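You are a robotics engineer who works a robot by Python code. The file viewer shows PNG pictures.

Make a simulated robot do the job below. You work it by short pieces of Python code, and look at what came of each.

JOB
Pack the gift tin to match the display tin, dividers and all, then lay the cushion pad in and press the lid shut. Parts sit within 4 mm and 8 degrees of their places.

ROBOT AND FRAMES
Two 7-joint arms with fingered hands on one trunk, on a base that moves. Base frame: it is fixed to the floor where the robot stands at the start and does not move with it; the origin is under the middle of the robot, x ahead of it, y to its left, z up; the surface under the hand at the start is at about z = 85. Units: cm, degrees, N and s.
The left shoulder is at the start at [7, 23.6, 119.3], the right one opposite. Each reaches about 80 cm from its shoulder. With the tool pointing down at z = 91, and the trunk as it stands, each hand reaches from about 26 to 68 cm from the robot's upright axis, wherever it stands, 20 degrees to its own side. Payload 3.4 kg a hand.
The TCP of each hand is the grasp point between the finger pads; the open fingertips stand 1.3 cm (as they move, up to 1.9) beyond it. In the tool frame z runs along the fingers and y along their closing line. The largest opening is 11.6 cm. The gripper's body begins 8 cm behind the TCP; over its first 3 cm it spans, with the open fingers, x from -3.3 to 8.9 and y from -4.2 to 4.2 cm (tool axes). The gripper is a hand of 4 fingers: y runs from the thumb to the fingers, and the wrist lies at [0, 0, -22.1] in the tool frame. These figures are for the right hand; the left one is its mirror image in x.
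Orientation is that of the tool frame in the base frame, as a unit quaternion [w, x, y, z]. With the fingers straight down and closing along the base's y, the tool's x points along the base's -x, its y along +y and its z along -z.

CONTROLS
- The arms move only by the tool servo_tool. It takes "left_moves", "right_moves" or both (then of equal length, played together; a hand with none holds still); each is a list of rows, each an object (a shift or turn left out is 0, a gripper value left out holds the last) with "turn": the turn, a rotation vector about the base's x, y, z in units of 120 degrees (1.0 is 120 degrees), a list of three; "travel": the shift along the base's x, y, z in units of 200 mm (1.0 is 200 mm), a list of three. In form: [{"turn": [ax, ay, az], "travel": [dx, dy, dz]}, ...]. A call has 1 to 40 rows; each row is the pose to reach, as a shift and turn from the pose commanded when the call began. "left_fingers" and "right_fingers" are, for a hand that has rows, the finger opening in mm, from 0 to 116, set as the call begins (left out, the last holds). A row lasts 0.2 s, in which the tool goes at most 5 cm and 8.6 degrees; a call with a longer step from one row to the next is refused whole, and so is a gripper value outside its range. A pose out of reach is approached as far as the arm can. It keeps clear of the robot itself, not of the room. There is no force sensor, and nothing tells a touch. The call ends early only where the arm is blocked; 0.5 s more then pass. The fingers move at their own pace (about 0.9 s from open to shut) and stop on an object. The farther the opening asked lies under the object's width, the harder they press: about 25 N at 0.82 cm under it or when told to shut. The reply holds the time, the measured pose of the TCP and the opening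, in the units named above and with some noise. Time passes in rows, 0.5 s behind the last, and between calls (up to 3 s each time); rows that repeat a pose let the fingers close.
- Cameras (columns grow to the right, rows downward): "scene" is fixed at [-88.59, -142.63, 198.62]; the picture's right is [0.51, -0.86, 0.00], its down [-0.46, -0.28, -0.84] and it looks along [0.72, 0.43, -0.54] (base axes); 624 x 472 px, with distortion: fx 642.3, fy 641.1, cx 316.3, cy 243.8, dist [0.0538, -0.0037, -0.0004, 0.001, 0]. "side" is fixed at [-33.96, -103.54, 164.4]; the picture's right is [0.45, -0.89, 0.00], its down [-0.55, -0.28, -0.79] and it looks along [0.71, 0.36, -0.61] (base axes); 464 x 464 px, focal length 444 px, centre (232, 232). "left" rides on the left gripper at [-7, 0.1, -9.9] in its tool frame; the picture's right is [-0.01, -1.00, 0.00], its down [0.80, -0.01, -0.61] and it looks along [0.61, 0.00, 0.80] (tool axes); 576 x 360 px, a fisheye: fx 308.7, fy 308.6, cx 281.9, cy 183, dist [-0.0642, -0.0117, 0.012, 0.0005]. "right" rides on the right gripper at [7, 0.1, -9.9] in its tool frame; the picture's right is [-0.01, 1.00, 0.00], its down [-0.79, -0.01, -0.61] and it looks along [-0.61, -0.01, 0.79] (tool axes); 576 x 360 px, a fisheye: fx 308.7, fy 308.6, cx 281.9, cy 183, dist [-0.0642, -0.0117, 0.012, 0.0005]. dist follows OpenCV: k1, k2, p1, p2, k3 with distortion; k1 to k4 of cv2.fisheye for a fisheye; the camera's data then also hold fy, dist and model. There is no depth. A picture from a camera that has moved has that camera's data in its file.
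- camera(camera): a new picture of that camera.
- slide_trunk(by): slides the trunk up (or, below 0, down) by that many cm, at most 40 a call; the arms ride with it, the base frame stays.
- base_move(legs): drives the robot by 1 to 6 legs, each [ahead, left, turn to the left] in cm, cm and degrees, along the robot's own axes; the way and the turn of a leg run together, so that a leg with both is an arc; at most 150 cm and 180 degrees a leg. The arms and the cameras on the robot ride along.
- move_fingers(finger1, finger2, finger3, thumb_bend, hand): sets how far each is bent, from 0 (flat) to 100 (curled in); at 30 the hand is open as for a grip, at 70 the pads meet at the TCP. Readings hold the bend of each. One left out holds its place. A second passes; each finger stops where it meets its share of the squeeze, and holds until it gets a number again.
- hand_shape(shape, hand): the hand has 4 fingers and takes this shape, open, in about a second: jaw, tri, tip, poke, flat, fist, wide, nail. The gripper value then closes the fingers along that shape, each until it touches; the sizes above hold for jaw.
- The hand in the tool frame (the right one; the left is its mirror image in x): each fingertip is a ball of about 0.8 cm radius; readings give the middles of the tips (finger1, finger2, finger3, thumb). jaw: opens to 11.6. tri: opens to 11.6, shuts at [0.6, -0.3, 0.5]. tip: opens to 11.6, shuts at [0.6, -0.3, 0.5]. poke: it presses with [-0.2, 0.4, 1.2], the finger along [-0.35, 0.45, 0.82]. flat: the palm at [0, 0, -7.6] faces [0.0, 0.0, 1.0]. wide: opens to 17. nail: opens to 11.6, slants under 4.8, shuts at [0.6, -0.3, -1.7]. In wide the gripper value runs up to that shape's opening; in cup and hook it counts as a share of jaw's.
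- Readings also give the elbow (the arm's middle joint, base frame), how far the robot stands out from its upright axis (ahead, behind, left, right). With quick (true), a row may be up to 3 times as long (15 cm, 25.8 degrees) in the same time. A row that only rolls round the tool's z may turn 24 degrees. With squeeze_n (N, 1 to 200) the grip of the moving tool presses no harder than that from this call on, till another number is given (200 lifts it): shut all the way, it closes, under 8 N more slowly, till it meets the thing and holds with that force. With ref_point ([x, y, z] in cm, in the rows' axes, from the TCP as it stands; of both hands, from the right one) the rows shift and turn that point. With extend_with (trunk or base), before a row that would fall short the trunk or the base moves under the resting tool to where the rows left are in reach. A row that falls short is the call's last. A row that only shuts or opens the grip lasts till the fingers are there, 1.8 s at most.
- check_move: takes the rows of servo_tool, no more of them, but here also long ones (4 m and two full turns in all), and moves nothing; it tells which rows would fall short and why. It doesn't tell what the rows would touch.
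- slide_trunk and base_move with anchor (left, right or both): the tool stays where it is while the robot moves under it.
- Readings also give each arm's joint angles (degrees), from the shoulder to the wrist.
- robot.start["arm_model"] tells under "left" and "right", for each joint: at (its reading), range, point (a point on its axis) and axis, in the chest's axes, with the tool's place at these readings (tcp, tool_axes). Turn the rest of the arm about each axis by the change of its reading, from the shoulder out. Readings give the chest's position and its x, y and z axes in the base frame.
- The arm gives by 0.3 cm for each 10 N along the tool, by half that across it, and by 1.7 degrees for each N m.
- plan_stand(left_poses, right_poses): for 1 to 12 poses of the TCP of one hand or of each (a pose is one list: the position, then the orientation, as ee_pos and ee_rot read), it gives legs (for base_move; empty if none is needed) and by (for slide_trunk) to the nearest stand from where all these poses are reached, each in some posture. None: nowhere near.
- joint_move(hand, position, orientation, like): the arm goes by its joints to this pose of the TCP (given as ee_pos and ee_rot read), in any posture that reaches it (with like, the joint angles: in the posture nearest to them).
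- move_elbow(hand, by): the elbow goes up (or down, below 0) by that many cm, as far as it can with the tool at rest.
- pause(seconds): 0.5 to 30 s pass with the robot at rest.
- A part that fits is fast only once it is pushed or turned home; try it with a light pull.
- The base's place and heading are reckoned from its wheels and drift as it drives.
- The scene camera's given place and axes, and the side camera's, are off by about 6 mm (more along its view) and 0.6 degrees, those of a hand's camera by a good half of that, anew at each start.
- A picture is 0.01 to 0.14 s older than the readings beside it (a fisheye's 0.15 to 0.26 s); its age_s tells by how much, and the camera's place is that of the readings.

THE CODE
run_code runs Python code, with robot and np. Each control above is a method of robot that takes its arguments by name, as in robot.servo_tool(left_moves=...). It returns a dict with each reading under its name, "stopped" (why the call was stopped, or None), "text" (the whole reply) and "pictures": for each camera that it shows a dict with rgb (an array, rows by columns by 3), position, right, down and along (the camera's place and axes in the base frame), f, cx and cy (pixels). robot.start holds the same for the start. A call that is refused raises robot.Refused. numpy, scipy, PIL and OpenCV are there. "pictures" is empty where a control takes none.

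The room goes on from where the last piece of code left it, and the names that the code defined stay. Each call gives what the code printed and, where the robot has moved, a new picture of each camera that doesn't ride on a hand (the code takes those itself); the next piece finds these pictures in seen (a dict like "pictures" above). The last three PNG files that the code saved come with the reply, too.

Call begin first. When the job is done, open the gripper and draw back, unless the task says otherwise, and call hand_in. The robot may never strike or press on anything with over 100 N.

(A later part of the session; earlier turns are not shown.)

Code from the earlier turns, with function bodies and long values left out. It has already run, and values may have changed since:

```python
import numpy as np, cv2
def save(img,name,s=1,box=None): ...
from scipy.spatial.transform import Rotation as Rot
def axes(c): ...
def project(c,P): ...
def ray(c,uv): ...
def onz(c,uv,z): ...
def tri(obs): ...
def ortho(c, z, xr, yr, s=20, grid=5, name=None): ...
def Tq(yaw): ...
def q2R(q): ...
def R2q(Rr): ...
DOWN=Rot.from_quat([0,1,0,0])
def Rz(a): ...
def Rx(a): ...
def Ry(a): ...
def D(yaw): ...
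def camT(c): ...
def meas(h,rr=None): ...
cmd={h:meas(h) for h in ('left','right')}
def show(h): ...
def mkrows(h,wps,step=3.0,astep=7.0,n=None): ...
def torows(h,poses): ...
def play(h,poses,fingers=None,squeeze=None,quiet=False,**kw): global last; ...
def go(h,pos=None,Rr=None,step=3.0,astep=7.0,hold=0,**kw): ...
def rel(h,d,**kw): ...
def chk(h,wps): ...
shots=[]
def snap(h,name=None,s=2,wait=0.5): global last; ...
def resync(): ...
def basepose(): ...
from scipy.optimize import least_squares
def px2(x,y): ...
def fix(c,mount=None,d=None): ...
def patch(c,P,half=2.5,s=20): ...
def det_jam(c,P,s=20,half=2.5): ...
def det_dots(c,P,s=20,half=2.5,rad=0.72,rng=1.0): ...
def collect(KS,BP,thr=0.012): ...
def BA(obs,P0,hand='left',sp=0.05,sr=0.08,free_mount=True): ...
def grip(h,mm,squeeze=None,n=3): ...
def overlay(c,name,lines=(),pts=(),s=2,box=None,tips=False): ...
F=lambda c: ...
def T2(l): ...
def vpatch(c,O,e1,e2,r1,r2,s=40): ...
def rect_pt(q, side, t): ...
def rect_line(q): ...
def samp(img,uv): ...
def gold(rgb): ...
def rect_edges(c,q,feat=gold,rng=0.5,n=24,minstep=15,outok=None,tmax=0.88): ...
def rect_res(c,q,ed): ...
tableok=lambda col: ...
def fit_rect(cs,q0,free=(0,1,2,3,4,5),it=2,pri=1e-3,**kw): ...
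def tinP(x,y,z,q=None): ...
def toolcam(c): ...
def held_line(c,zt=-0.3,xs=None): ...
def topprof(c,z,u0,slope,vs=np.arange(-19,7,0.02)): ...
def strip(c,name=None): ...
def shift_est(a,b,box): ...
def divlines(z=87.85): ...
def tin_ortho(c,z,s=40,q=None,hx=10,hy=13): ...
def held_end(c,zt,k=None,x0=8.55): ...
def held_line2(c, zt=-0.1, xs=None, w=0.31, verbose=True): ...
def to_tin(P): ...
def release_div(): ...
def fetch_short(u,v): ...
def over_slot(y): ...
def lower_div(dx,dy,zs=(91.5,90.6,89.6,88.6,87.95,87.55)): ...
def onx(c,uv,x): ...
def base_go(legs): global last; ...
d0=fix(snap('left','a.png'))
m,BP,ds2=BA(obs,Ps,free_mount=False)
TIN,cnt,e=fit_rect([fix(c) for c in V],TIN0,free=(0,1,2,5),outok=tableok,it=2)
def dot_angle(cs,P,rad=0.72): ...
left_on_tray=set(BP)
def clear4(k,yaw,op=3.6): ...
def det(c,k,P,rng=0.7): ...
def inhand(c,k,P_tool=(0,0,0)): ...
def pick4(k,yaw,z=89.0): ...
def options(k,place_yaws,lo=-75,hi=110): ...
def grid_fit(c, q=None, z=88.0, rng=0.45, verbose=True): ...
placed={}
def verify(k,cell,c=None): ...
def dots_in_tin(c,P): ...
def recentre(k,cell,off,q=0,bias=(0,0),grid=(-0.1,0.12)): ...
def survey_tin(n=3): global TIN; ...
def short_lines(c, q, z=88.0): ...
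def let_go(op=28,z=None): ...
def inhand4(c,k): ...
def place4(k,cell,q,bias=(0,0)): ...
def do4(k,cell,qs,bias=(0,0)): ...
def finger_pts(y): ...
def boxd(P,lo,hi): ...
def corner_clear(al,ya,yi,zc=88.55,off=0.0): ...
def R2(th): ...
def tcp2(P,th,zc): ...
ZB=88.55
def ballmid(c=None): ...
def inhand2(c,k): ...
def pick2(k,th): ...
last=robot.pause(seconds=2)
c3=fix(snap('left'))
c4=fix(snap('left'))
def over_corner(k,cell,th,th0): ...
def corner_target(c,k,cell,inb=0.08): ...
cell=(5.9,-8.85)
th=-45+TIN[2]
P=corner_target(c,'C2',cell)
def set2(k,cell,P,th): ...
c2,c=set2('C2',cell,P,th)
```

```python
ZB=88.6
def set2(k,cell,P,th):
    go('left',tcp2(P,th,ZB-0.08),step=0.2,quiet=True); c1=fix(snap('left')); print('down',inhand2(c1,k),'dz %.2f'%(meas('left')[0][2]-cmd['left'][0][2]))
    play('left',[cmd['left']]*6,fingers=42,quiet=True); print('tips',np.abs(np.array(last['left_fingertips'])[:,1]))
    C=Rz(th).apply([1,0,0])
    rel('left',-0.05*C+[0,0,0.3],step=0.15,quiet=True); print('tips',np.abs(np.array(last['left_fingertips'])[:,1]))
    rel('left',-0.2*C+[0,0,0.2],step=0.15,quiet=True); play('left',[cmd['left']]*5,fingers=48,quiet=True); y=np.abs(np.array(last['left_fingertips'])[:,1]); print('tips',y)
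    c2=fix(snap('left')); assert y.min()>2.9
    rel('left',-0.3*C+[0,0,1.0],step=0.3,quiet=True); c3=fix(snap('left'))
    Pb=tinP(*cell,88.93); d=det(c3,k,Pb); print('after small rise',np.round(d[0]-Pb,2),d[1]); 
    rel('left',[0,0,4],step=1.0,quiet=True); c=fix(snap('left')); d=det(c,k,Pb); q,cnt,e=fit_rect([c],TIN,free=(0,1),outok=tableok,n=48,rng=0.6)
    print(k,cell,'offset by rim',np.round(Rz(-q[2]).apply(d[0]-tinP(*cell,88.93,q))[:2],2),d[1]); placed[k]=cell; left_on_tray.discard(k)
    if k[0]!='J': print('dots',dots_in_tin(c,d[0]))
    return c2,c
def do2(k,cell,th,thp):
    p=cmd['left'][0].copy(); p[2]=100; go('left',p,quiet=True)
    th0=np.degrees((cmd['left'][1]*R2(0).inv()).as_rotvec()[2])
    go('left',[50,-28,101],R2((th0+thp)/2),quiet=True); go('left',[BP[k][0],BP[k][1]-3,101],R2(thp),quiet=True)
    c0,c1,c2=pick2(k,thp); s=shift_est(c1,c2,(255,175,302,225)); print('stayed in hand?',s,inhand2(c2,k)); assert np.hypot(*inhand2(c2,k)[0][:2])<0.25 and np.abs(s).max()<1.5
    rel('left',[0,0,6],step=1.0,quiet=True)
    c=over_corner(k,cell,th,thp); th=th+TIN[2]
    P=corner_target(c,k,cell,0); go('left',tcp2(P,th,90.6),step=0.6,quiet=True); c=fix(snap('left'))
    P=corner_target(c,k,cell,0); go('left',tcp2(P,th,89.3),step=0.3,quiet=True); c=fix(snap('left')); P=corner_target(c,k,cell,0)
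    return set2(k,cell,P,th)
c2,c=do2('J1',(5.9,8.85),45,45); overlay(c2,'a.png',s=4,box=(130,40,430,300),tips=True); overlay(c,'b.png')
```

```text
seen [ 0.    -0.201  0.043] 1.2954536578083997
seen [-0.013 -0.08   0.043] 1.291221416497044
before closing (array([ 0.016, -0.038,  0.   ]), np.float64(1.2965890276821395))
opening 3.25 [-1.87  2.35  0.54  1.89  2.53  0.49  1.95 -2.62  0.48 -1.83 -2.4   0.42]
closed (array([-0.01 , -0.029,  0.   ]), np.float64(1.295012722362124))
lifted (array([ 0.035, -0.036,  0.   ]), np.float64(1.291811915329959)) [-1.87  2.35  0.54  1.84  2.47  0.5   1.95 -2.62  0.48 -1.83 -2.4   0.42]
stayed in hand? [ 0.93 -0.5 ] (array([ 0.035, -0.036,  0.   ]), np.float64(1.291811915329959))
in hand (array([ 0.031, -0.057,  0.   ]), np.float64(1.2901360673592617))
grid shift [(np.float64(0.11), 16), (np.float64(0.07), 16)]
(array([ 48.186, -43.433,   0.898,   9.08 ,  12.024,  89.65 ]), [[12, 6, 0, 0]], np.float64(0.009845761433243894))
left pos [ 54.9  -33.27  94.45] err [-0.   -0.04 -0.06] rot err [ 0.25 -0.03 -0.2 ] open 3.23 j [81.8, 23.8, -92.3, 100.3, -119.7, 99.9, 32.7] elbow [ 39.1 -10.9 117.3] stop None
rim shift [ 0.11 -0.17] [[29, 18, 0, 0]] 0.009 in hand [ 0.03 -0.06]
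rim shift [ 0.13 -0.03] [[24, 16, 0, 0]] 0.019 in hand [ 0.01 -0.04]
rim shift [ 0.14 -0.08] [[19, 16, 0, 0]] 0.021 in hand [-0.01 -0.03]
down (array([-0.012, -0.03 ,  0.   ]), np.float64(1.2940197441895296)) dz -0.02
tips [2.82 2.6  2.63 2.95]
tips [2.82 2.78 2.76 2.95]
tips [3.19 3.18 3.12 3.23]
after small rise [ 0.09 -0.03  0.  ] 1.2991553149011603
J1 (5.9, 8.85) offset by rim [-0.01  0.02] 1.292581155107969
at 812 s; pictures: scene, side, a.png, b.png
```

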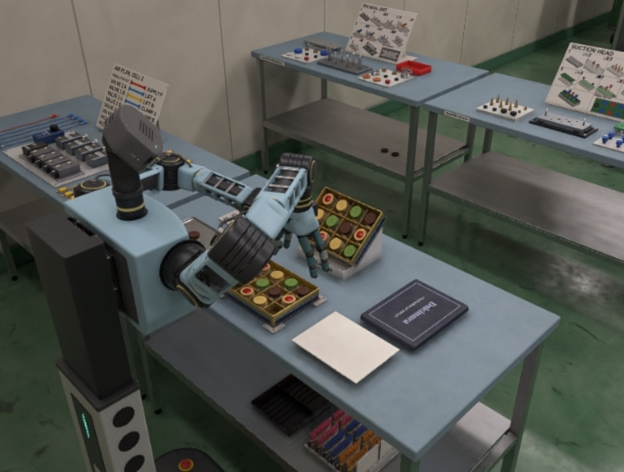

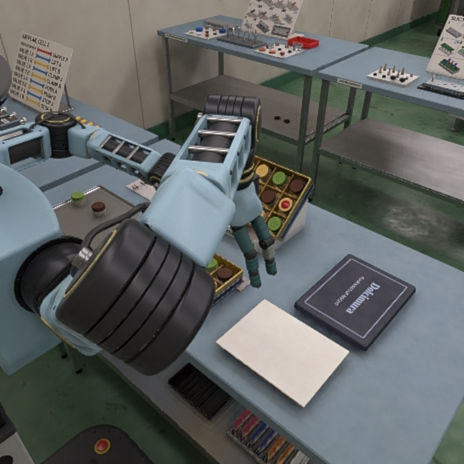

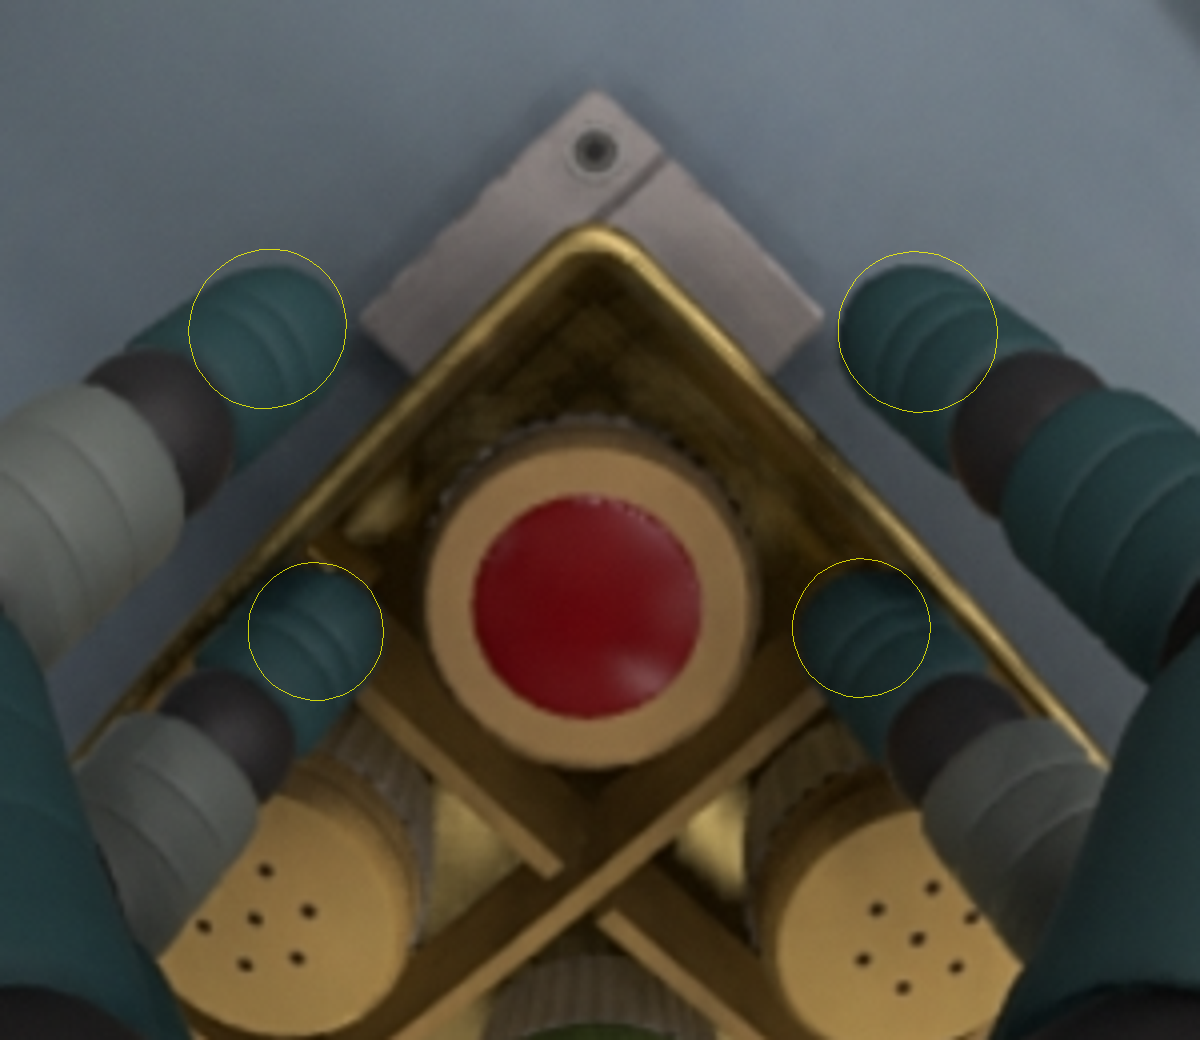

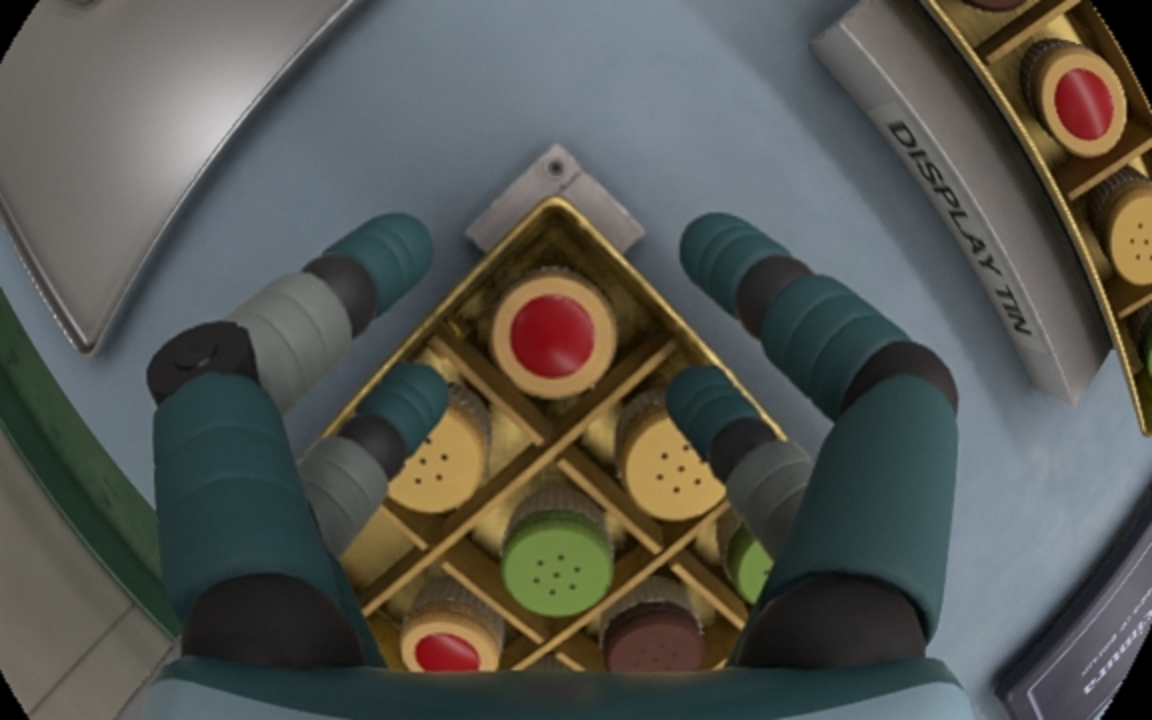

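```python
P=tinP(-5.9,8.85,0)
print(chk('left',[(tcp2(BP['C3'],40.6,99),R2(40.6)),(tcp2([49,-28],88,96),R2(88)),(tcp2(P,136,95.5),R2(136)),(tcp2(P,136,88.4),None)]).split('\n')[0])
c2,c=do2('C3',(-5.9,8.85),135,40.6); overlay(c2,'a.png',s=4,box=(130,40,430,300),tips=True); overlay(c,'b.png')
```

```text
every row is in reach
seen [ 0.044 -0.051 -0.012] 0.05985088301802729
seen [ 0.062 -0.037 -0.012] 0.05963647347413888
before closing (array([-0.083, -0.042,  0.   ]), np.float64(0.05991000449672913))
opening 3.36 [-1.93  2.41  0.41  1.88  2.58  0.43  1.85 -2.61  0.49 -1.85 -2.45  0.45]
closed (array([-0.101, -0.111,  0.   ]), np.float64(0.059656041219723975))
lifted (array([-0.096, -0.092,  0.   ]), np.float64(0.05976876014989837)) [-1.93  2.41  0.41  1.88  2.58  0.43  1.85 -2.61  0.49 -1.85 -2.45  0.45]
stayed in hand? [-0.33 -0.37] (array([-0.096, -0.092,  0.   ]), np.float64(0.05976876014989837))
in hand (array([ 0.181, -0.14 ,  0.   ]), np.float64(0.04094182554299019))
dots (np.float64(1.3), 5)
grid shift [(np.float64(0.23), 17), (np.float64(0.25), 17)]
(array([ 48.268, -43.196,   0.898,   9.08 ,  12.024,  89.65 ]), [[0, 8, 9, 0]], np.float64(0.009999999999992681))
left pos [ 41.08 -33.52  94.46] err [ 0.13 -0.07 -0.05] rot err [ 0.02  0.23 -0.3 ] open 3.31 j [85.0, 23.6, -97.3, 101.3, -81.9, 102.3, 125.6] elbow [ 39.3 -11.1 119.1] stop None
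rim shift [0.19 0.08] [[0, 23, 22, 0]] 0.009 in hand [ 0.18 -0.14]
rim shift [0.25 0.05] [[0, 22, 20, 0]] 0.012 in hand [ 0.18 -0.14]
rim shift [ 0.17 -0.01] [[0, 20, 18, 0]] 0.01 in hand [ 0.18 -0.15]
down (array([ 0.177, -0.173,  0.   ]), np.float64(0.04275474522502019)) dz -0.00
tips [2.91 2.61 2.62 2.9 ]
tips [2.91 2.7  2.7  2.9 ]
tips [3.04 3.11 3.14 3.21]
after small rise [ 0.26 -0.12  0.  ] 0.049099590490126604
C3 (-5.9, 8.85) offset by rim [ 0.19 -0.21] 0.055231626087771886
dots (np.float64(0.9), 5)
at 854 s; pictures: scene, side, a.png, b.png
```

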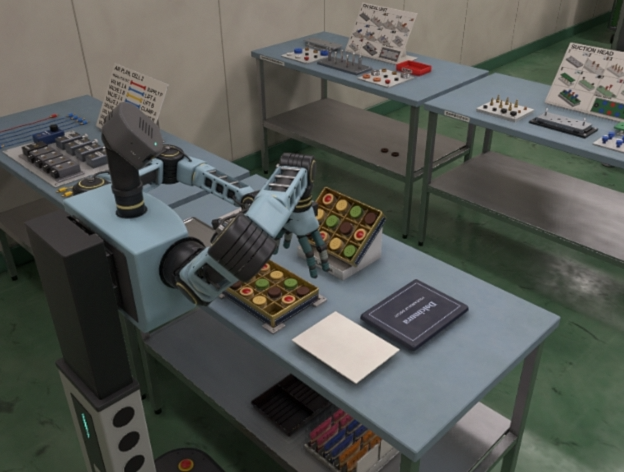

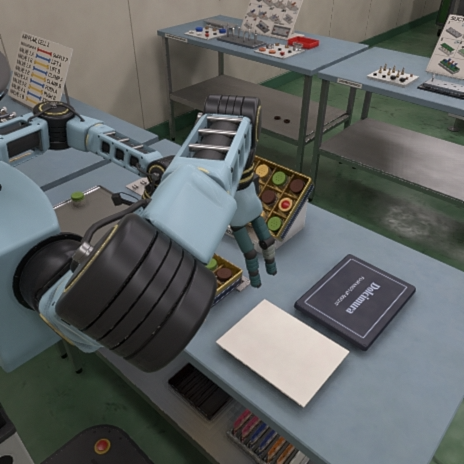

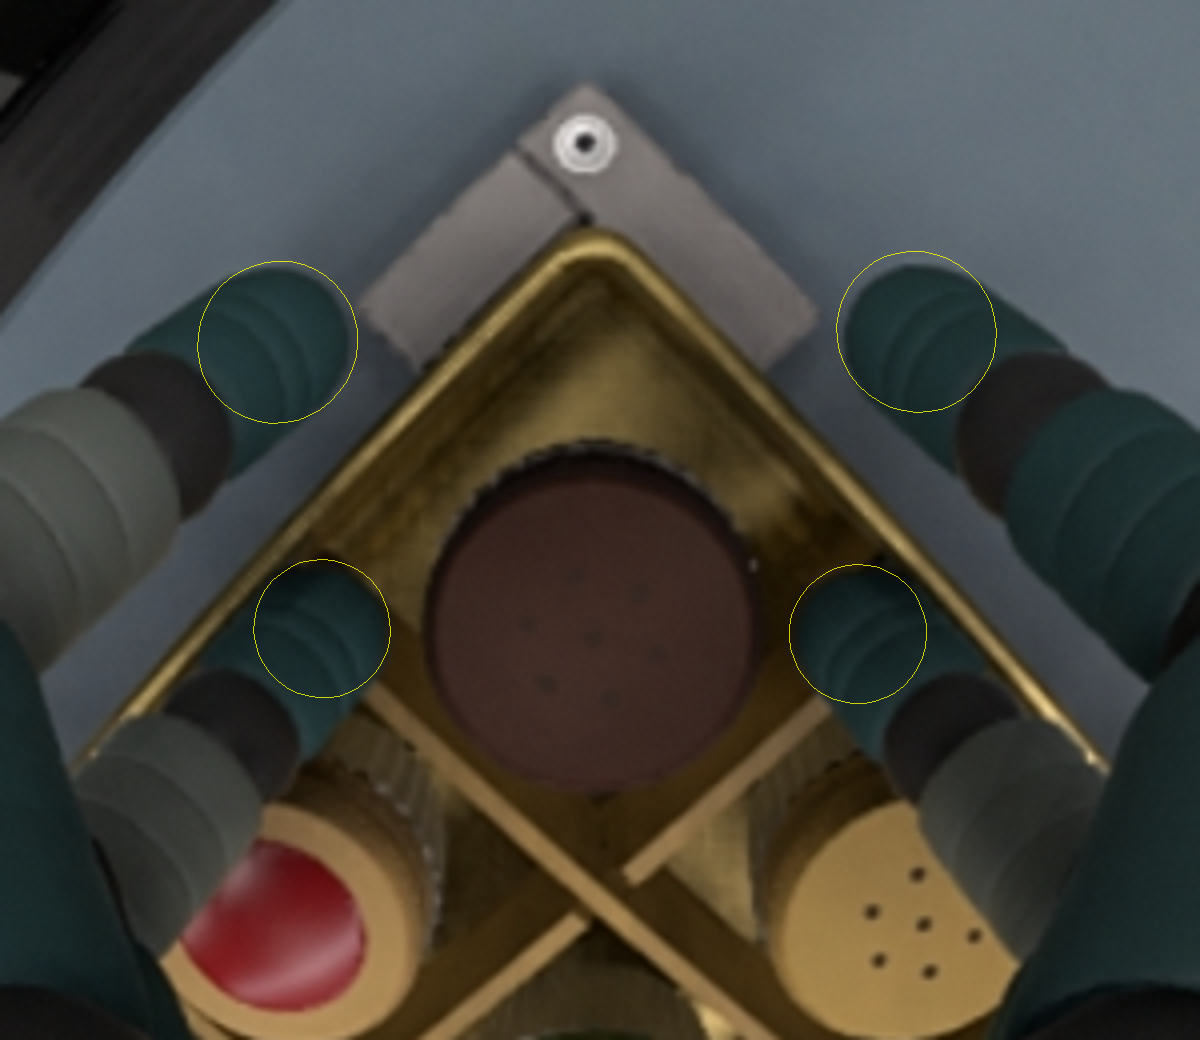

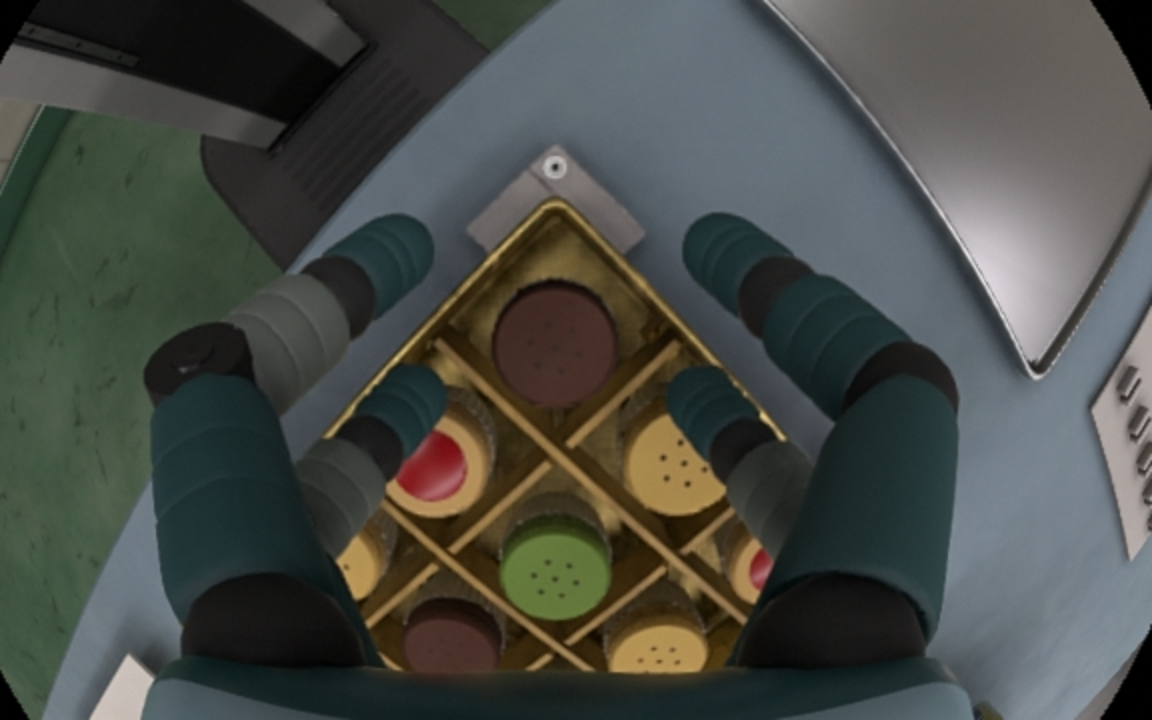

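```python
P=tinP(-5.9,-8.85,0)
p=cmd['left'][0].copy(); p[2]=100; go('left',p,quiet=True); go('left',[48,-28,101],R2(45),quiet=True)
print(chk('left',[(tcp2(BP['G2'],-16.3,99),R2(-16.3)),(tcp2([49,-28],-75,96),R2(-75)),(tcp2(P,-134,95.5),R2(-134)),(tcp2(P,-134,88.4),None)]).split('\n')[0])
c2,c=do2('G2',(-5.9,-8.85),-135,-16.3); overlay(c2,'a.png',s=4,box=(130,40,430,300),tips=True); overlay(c,'b.png')
```

```text
every row is in reach
seen [ 0.011  0.009 -0.058] 0.06
seen [-0.005 -0.016 -0.058] 0.06
before closing (array([ 0.004, -0.003,  0.   ]), np.float64(0.06))
opening 3.33 [-1.85  2.45  0.49  1.92  2.63  0.44  1.84 -2.54  0.42 -1.95 -2.51  0.48]
closed (array([ 0.012, -0.009,  0.   ]), np.float64(0.06))
lifted (array([ 0.009, -0.023,  0.   ]), np.float64(0.06)) [-1.85  2.45  0.49  1.9   2.49  0.49  1.84 -2.54  0.42 -1.95 -2.51  0.48]
stayed in hand? [ 0.36 -0.01] (array([ 0.009, -0.023,  0.   ]), np.float64(0.06))
in hand (array([-0.01 ,  0.006,  0.   ]), np.float64(0.06))
dots (np.float64(-1.2), 25)
grid shift [(np.float64(0.0), 15), (np.float64(0.31), 13)]
(array([ 48.   , -43.117,   0.898,   9.08 ,  12.024,  89.65 ]), [[0, 0, 10, 11]], np.float64(0.008168901969247244))
left pos [ 41.25 -53.4   94.48] err [-0.01 -0.09 -0.03] rot err [-0.19  0.04 -0.47] open 3.3 j [88.5, 9.7, -102.4, 89.9, -69.3, 63.2, -150.6] elbow [ 40.6 -17.5 121.4] stop None
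rim shift [-0.08  0.16] [[0, 0, 24, 27]] 0.01 in hand [-0.01  0.01]
rim shift [-0.08  0.18] [[0, 0, 20, 27]] 0.01 in hand [-0.02  0.01]
rim shift [-0.03  0.2 ] [[1, 0, 17, 25]] 0.011 in hand [-0.02  0.01]
down (array([-0.016,  0.004,  0.   ]), np.float64(0.06)) dz -0.02
tips [2.88 2.64 2.57 2.81]
tips [2.88 2.69 2.75 2.81]
tips [3.22 3.11 3.18 3.09]
after small rise [0.03 0.25 0.  ] 0.06
G2 (-5.9, -8.85) offset by rim [0.11 0.11] 0.06
dots (np.float64(-2.0), 23)
at 903 s; pictures: scene, side, a.png, b.png
```

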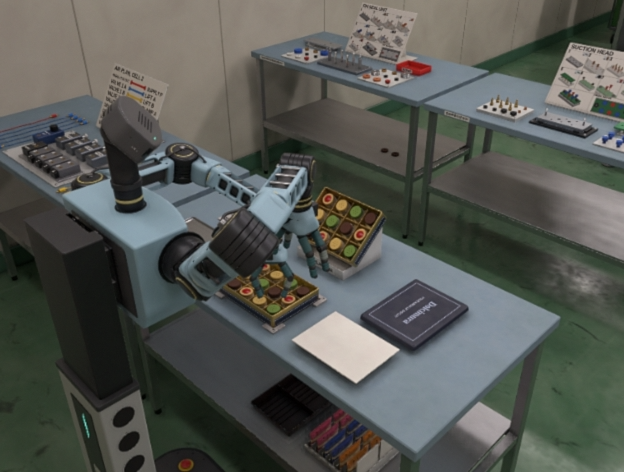

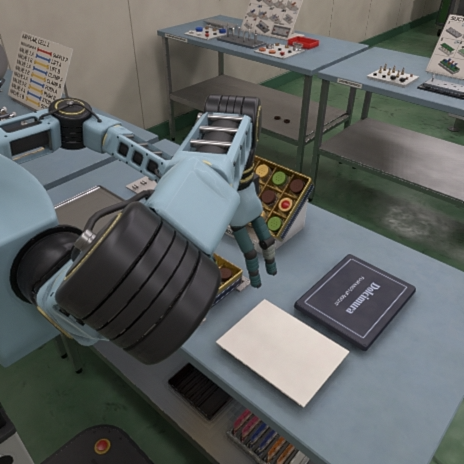

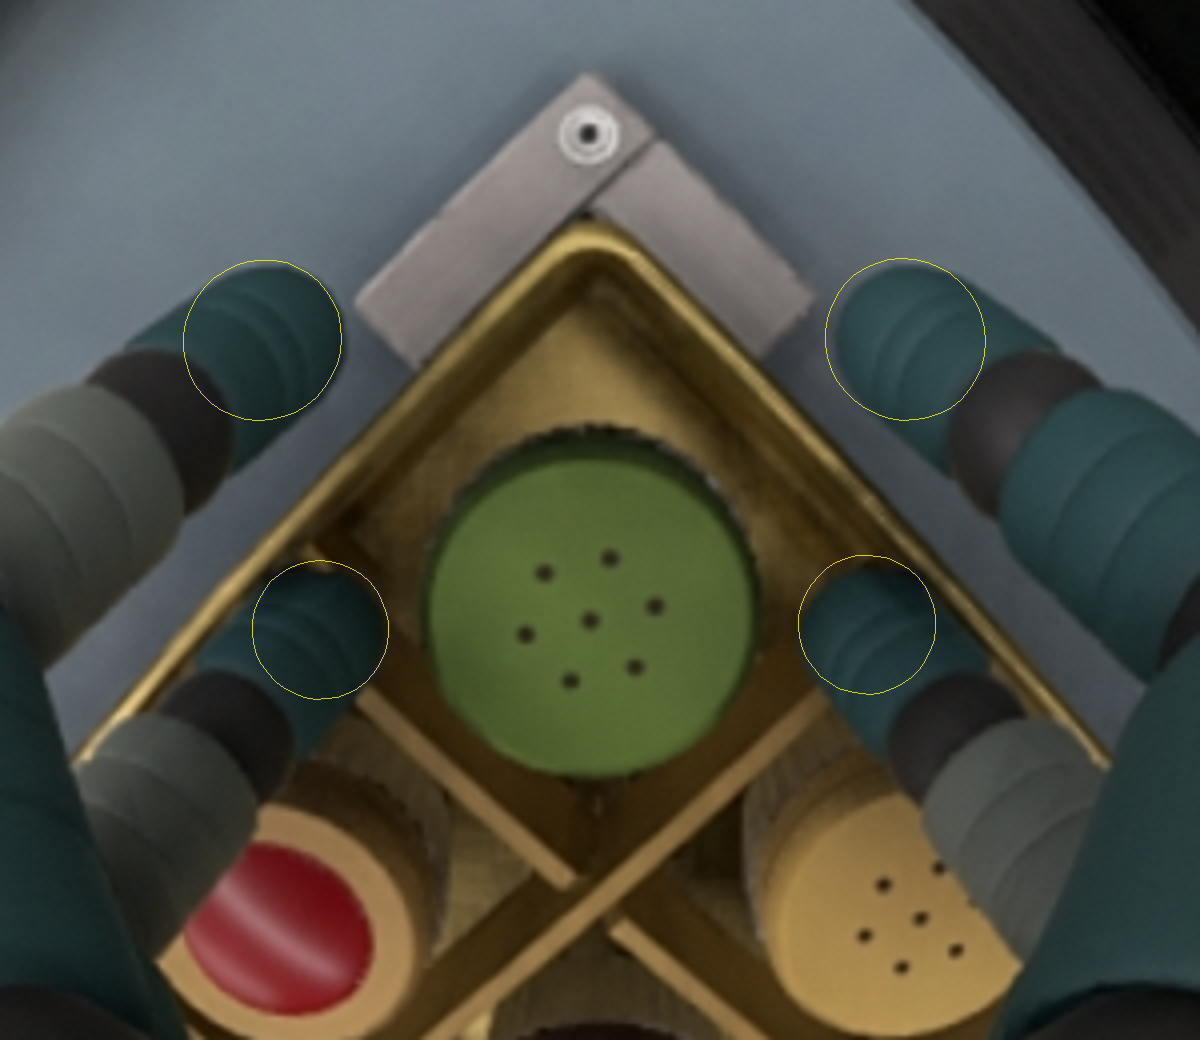

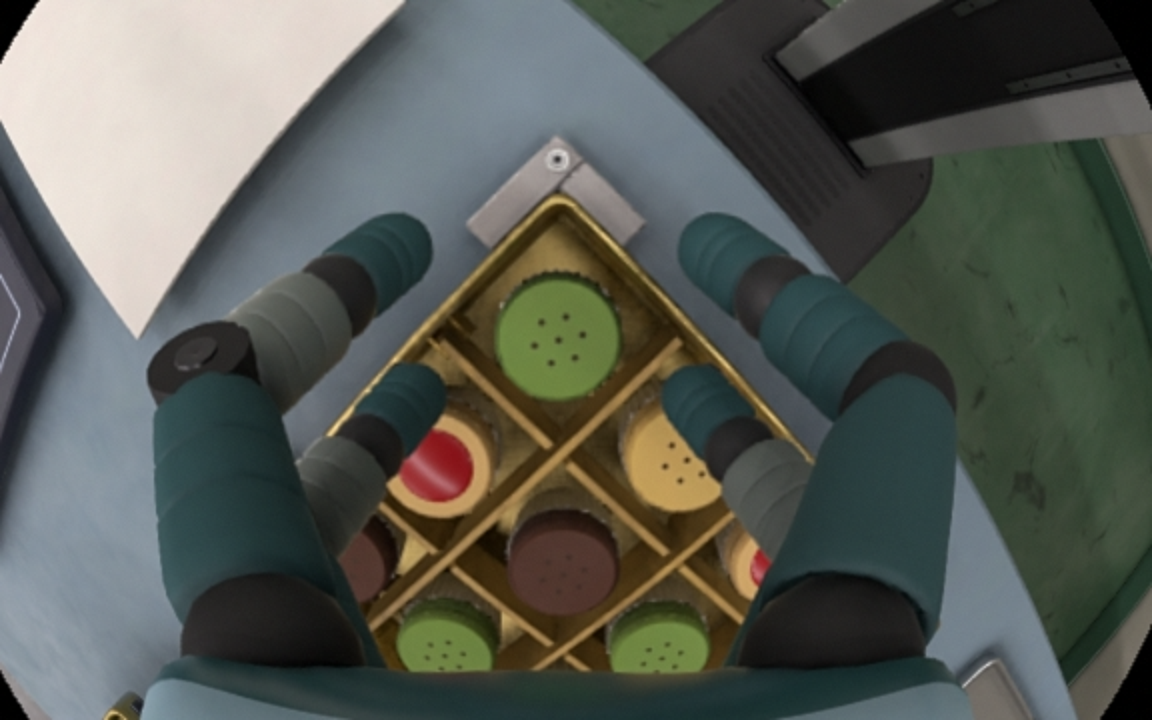

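```python
def survey_full(views):
    global TIN
    cs=[]
    p=cmd['left'][0].copy(); p[2]=max(p[2],100); go('left',p,fingers=116,quiet=True)
    for p,Rr in views:
        go('left',tinP(*p),Rr,quiet=True); cs.append(snap('left'))
    return cs
def solve_tin(cs,verbose=True):
    global TIN
    TIN,cnt,e=fit_rect([fix(c) for c in cs],TIN,free=(0,1,2),outok=tableok,rng=0.7)
    P0={k:tinP(*placed[k],88.95) for k in placed}
    ob=collect(cs,P0); ed={}
    for c in cs:
        q,_,_=fit_rect([fix(c)],TIN,free=(0,1,2),outok=tableok,pri=0.3); ed[c['id']]=rect_edges(fix(c),q,outok=tableok)
    keys=sorted(placed); ids=[c['id'] for c in cs]
    def unpack(x):
        q=TIN.copy(); q[:3]+=x[:3]; q[3:]+=x[3:6]
        return q,{k:x[6+3*i:9+3*i] for i,k in enumerate(keys)},{j:x[42+6*i:48+6*i] for i,j in enumerate(ids)}
    def res(x):
        q,o,d=unpack(x); out=[]
        for j in ids:
            cf=fix(shots[j],None,d[j]); oo=[a for a in ob if a[0]==j]
            out.append(((project(cf,np.array([tinP(*placed[a[1]],88.95,q)+Rz(q[2]).apply(o[a[1]]) for a in oo]))-np.array([a[2] for a in oo]))/0.15).ravel())
            out.append(rect_res(cf,q,ed[j])/0.04); out.append(np.r_[d[j][:3]/0.1,d[j][3:]/0.2])
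        return np.concatenate(out+[x[6:42]/2])
    f=least_squares(res,np.zeros(42+6*len(ids)),loss='soft_l1'); q,o,d=unpack(f.x); print('tin',q)
    for k in sorted(keys,key=lambda k:(-placed[k][0],-placed[k][1])):
        a='' if k[0]=='J' else round((dot_angle([fix(c,None,d[c['id']]) for c in cs],tinP(*placed[k],88.95,q)+o[k])[0]-q[2])%60-30,1)
        print(k,placed[k],'offset mm',np.round(o[k]*10,1),'|%.1f|'%(10*np.hypot(*o[k][:2])),'dots',a,'n',sum(a[1]==k for a in ob))
    return q,o,d
VIEWS=[((0,-3,102),Rz(-90)*Ry(-20)*DOWN),((0,-5,102),D(-90)),((3,0,103),D(0)),((1,0,102),Ry(-25)*DOWN),((0,5,102),D(90)),((0,2,102),Rz(90)*Ry(-20)*DOWN)]
cs=survey_full(VIEWS); q,o,d=solve_tin(cs)
c=fix(cs[3],None,d[cs[3]['id']]); print(short_lines(c,q).tolist(),grid_fit(c,q)); save(tin_ortho(c,88.0,50,q),'a.png')
```

```text
tin [ 48.029 -43.228   0.773   9.085  11.976  89.636]
J1 (5.9, 8.85) offset mm [-0.4  0.  -0.4] |0.4| dots  n 6
Y2 (5.9, 2.95) offset mm [-0.9 -1.3  0. ] |1.5| dots 6.5 n 6
G3 (5.9, -2.95) offset mm [ 1.  -1.6 -0.1] |1.9| dots -1.3 n 6
C2 (5.9, -8.85) offset mm [-1.5  2.7 -0.2] |3.1| dots -0.9 n 6
Y1 (0, 8.85) offset mm [-0.3  0.6 -0. ] |0.7| dots -1.8 n 6
G1 (0, 2.95) offset mm [ 1.  -1.1 -0.2] |1.5| dots 3.5 n 6
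C1 (0, -2.95) offset mm [-1.   2.  -0.2] |2.2| dots 1.1 n 6
J2 (0, -8.85) offset mm [ 0.5  2.4 -0.5] |2.5| dots  n 6
C3 (-5.9, 8.85) offset mm [ 2.  -2.5 -0.1] |3.2| dots 0.4 n 6
J3 (-5.9, 2.95) offset mm [ 0.4 -0.7 -0.7] |0.8| dots  n 6
Y3 (-5.9, -2.95) offset mm [-0.8 -0.3 -0.3] |0.8| dots 1.4 n 6
G2 (-5.9, -8.85) offset mm [ 1.1  1.4 -0.4] |1.8| dots -2.1 n 6
grid shift [(np.float64(0.04), 42), (np.float64(0.18), 42)]
[[0.16, 0.7], [0.2, -0.05], [0.1, 0.55]] [0.04 0.18]
at 919 s; pictures: scene, side, a.png
```

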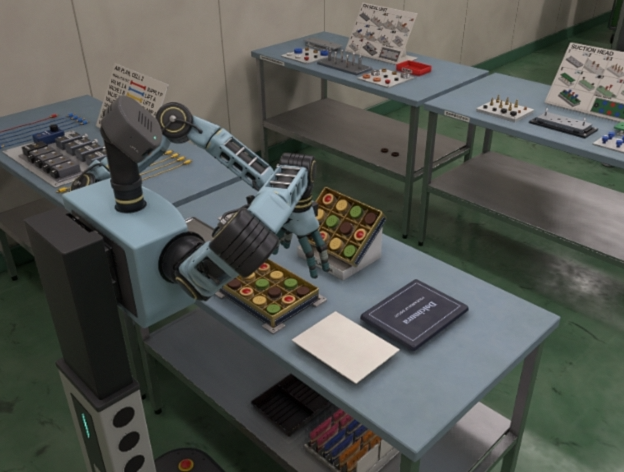

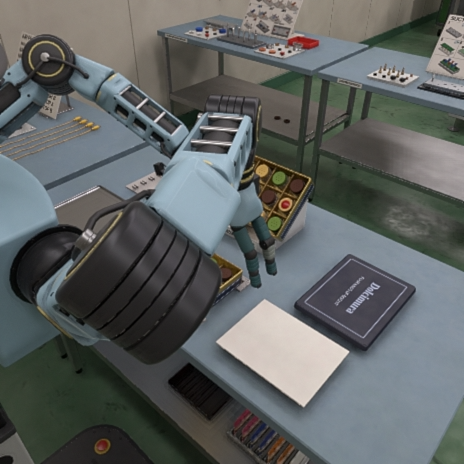

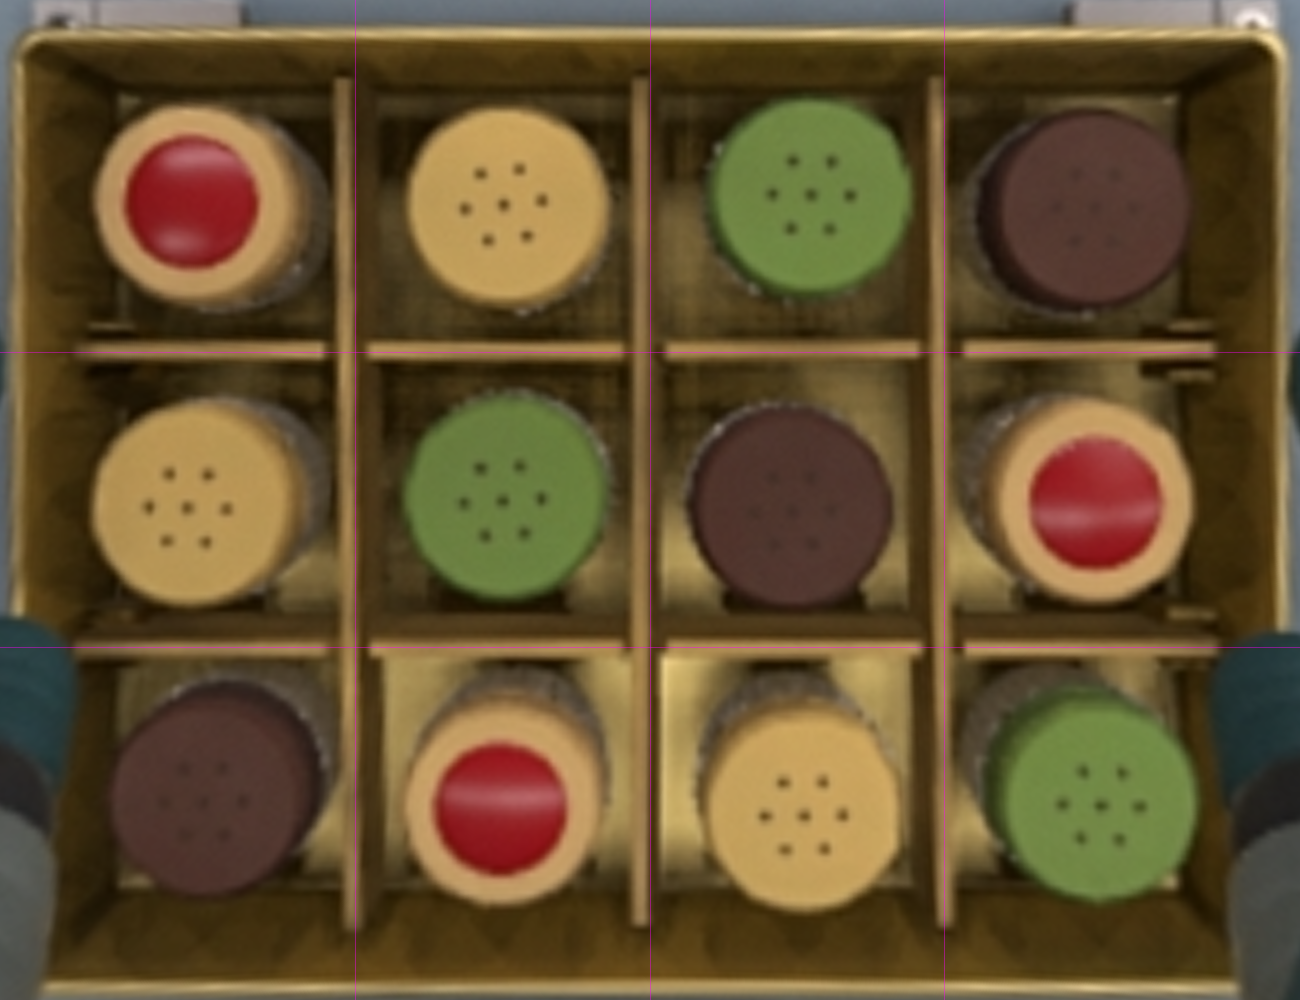

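```python
# picture d0: initial pose from the biscuit marks, then refine on the rim alone
pix={(-5.9,-8.85):(244,470,'G'),(-5.9,-2.95):(510,467,'Y'),(-5.9,2.95):(784,464,'J'),(-5.9,8.85):(1050,460,'C'),(0,-8.85):(249,738,'J'),(0,2.95):(787,739,'G'),(0,8.85):(1049,728,'Y'),(5.9,-2.95):(519,1002,'G'),(5.9,2.95):(786,999,'Y'),(5.9,8.85):(1041,981,'J')}
uvs=np.array([[160+(v[0]+0.5)/5-0.5,90+(v[1]+0.5)/5-0.5] for v in pix.values()]); loc=np.array([[a,b,88.95] for a,b in pix])
def camin(x):
    Rr=Rot.from_rotvec(x[3:]); c=dict(d0); c['position']=Rr.inv().apply(d0['position']-x[:3])+[0,0,88.95]
    for k in('right','down','along'): c[k]=Rr.inv().apply(d0[k])
    return c
f=least_squares(lambda x:(project(camin(x),loc)-uvs).ravel(),[75,-44,98,0,-0.6,0]); print(f.x,np.abs(f.fun).max())
cd=camin(f.x); 
for _ in range(2):
    qd,cnt,e=fit_rect([cd],[0,0,0,9.08,12.0,89.64],free=(0,1,2,3,4),outok=lambda col: col[0]-col[2]<25)
print(qd,cnt,e)
save(tin_ortho(cd,88.95,50,[0,0,0]),'a.png')
```

```text
[ 77.396 -43.134  97.706   0.008  -0.705   0.004] 0.35278526108976394
[ 0.059 -0.034  0.049  9.053 11.906 89.64 ] [[23, 20, 24, 24]] 0.01785802770012168
at 919 s; pictures: a.png
```

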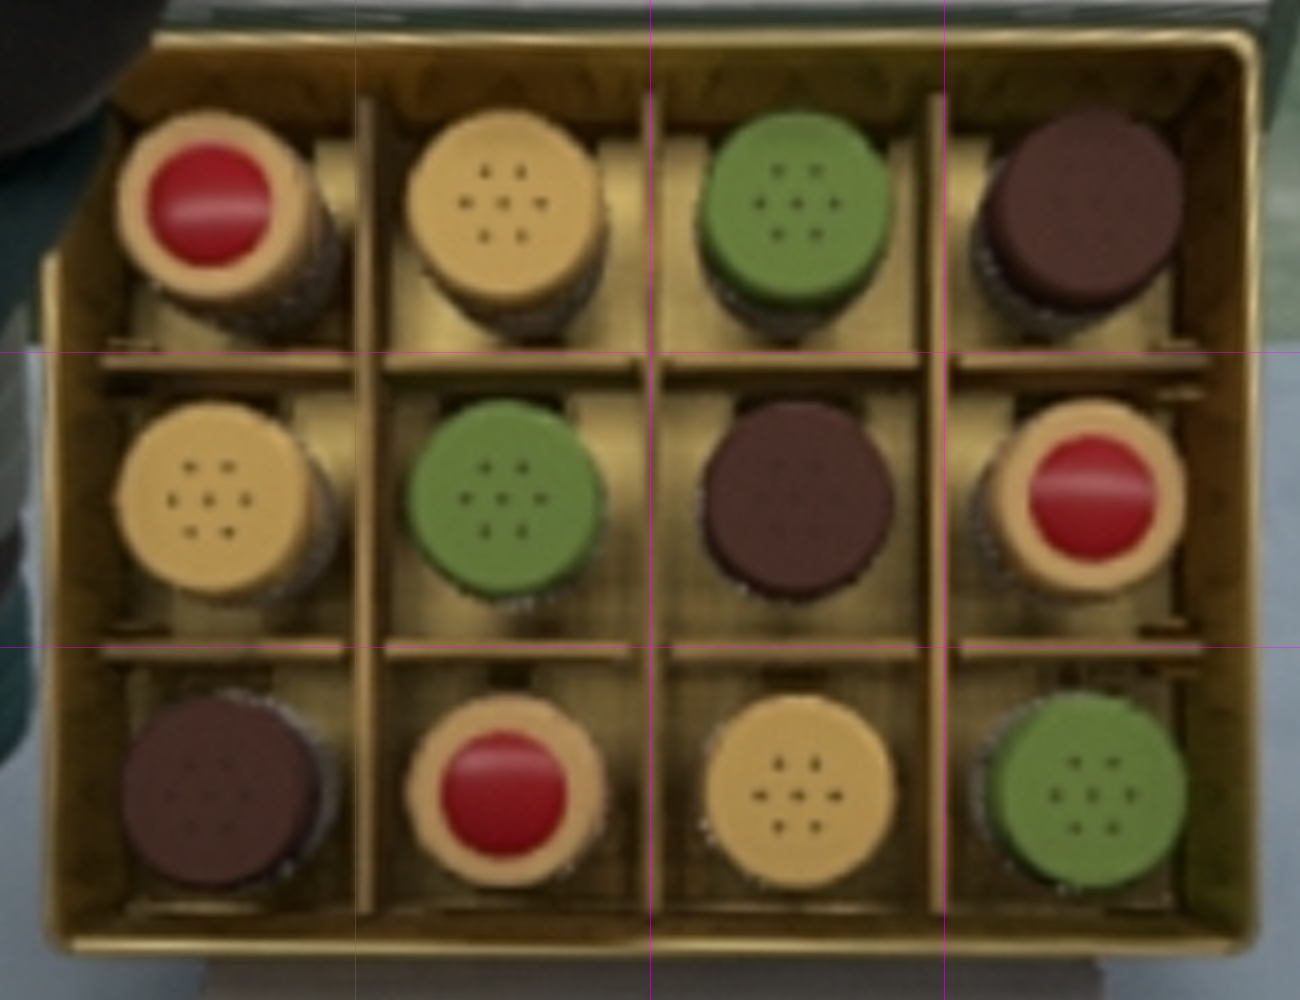

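```python
TIN=np.array([q[0],q[1],q[2],9.08,12.0,89.64])
rimok=lambda col: col[2]>col[0]-12 and col[0]>55
def local(c,k,cell):
    q,cnt,e=fit_rect([c],TIN,free=(0,1),outok=rimok,n=48,tmax=0.94,rng=0.6)
    d=det(c,k,tinP(*cell,88.93,q)); tgt=tinP(*(np.array(cell)*1.003),88.93,q)
    print('  rim',np.round(q[:2]-TIN[:2],2),cnt,'offset',np.round(Rz(-q[2]).apply(d[0]-tgt)[:2],2),round(d[1],3)); return d[0],tgt
def fix_corner(k,th):
    cell=placed[k]; th=th+TIN[2]; C=Rz(th).apply([1,0,0]); Pc=tinP(*cell,0)-0.3*C
    go('left',tcp2(Pc,th,98),R2(th),fingers=48,quiet=True); go('left',tcp2(Pc,th,91),step=1.2,quiet=True)
    B,tgt=local(fix(snap('left')),k,cell)
    go('left',tcp2(B-0.05*C,th,89.6),step=0.4,quiet=True); B,tgt=local(fix(snap('left')),k,cell)
    go('left',tcp2(B-0.05*C,th,89.1),step=0.25,quiet=True); play('left',[cmd['left']]*4,fingers=42,quiet=True)
    go('left',tcp2(B-0.05*C,th,88.7),step=0.15,quiet=True); play('left',[cmd['left']]*6,fingers=33,squeeze=8,quiet=True); print('  tips',np.abs(np.array(last['left_fingertips'])[:,1]))
    rel('left',[0,0,0.1],quiet=True); B,tgt=local(fix(snap('left')),k,cell)
    rel('left',(tgt-B)*[1,1,0]+0.03*C,step=0.1,quiet=True); rel('left',[0,0,-0.15],quiet=True); B,tgt=local(fix(snap('left')),k,cell)
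    play('left',[cmd['left']]*6,fingers=41,quiet=True); rel('left',[0,0,0.3],step=0.15,quiet=True); print('  tips',np.abs(np.array(last['left_fingertips'])[:,1]))
    rel('left',-0.25*C+[0,0,0.2],step=0.15,quiet=True); play('left',[cmd['left']]*5,fingers=47,quiet=True); y=np.abs(np.array(last['left_fingertips'])[:,1]); print('  tips',y); assert y.min()>2.9
    rel('left',-0.3*C+[0,0,1.0],step=0.3,quiet=True); local(fix(snap('left')),k,cell)
    rel('left',[0,0,4],step=1.0,quiet=True); c=fix(snap('left')); local(c,k,cell); return c
c=fix_corner('C3',135); overlay(c,'a.png')
```

```text
rim [ 0.08 -0.04] [[0, 23, 23, 0]] offset [ 0.2  -0.24] 0.049
  rim [ 0.08 -0.02] [[1, 23, 23, 0]] offset [ 0.2  -0.24] 0.043
  tips [2.53 2.64 2.63 2.43]
  rim [0.11 0.  ] [[0, 16, 17, 0]] offset [ 0.21 -0.3 ] 0.044
  rim [0.07 0.02] [[0, 20, 15, 0]] offset [0.01 0.03] 0.043
  tips [2.87 2.8  2.73 2.78]
  tips [3.05 3.12 3.06 3.15]
  rim [ 0.14 -0.03] [[0, 29, 26, 0]] offset [-0.07 -0.01] 0.041
  rim [0.08 0.07] [[0, 31, 22, 0]] offset [-0.08 -0.01] 0.052
at 943 s; pictures: scene, side, a.png
```

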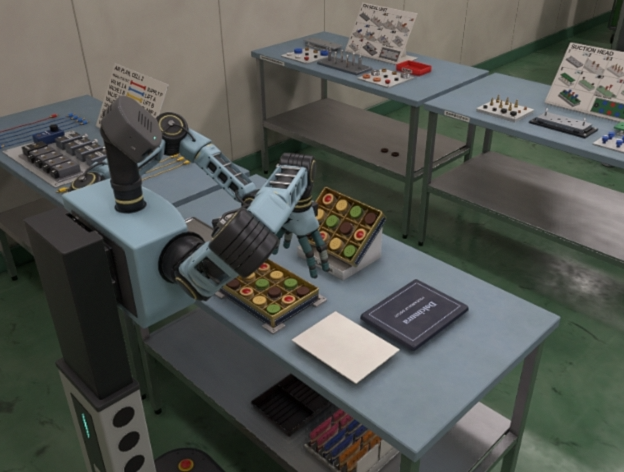

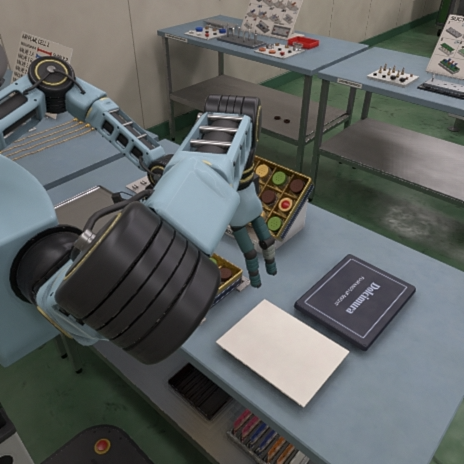

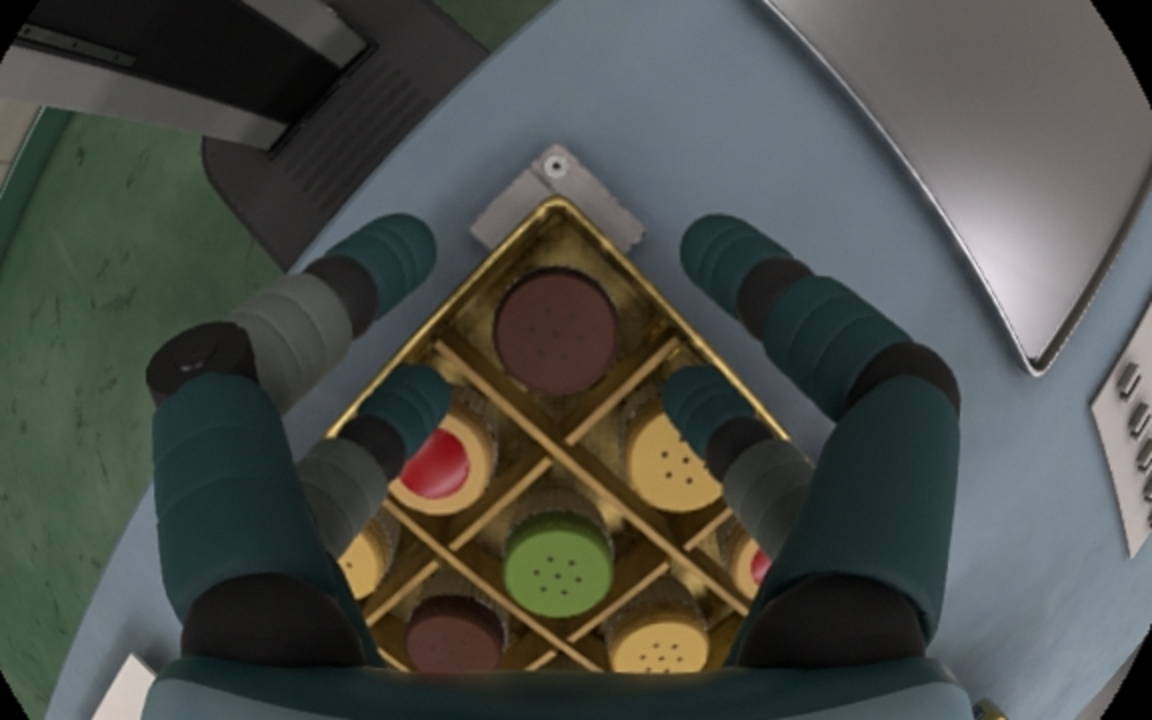

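```python
p=cmd['left'][0].copy(); p[2]=100; go('left',p,quiet=True); go('left',tinP(0,0,101),R2(45),quiet=True)
c=fix_corner('C2',-45); overlay(c,'a.png')
p=cmd['left'][0].copy(); p[2]=100; go('left',p,quiet=True)
c=fix_corner('G2',-135); overlay(c,'b.png')
```

```text
rim [-0.18  0.01] [[26, 0, 0, 33]] offset [-0.17  0.25] 0.06
  rim [-0.15 -0.01] [[29, 0, 0, 29]] offset [-0.17  0.25] 0.06
  tips [2.43 2.59 2.65 2.43]
  rim [-0.11  0.03] [[17, 0, 0, 13]] offset [-0.17  0.21] 0.06
  rim [-0.05  0.04] [[17, 0, 0, 28]] offset [-0.05 -0.06] 0.06
  tips [2.93 2.84 2.85 2.85]
  tips [3.11 3.11 3.08 3.06]
  rim [-0.1 -0. ] [[30, 0, 0, 28]] offset [-0.06 -0.05] 0.06
  rim [-0.12  0.04] [[23, 0, 0, 32]] offset [-0.06 -0.05] 0.06
  rim [0.02 0.06] [[0, 0, 23, 26]] offset [0.14 0.15] 0.06
  rim [-0.05  0.05] [[0, 0, 22, 29]] offset [0.12 0.13] 0.06
  tips [2.41 2.58 2.61 2.44]
  rim [ 0.   -0.05] [[0, 0, 12, 17]] offset [0.07 0.25] 0.06
  rim [-0.07 -0.03] [[0, 0, 13, 28]] offset [ 0.01 -0.05] 0.06
  tips [2.77 2.81 2.73 2.81]
  tips [3.12 3.14 3.11 3.08]
  rim [-0.06 -0.09] [[0, 0, 25, 30]] offset [-0.01 -0.03] 0.06
  rim [-0.08 -0.06] [[0, 1, 23, 31]] offset [-0.01 -0.  ] 0.06
at 998 s; pictures: scene, side, a.png, b.png
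```

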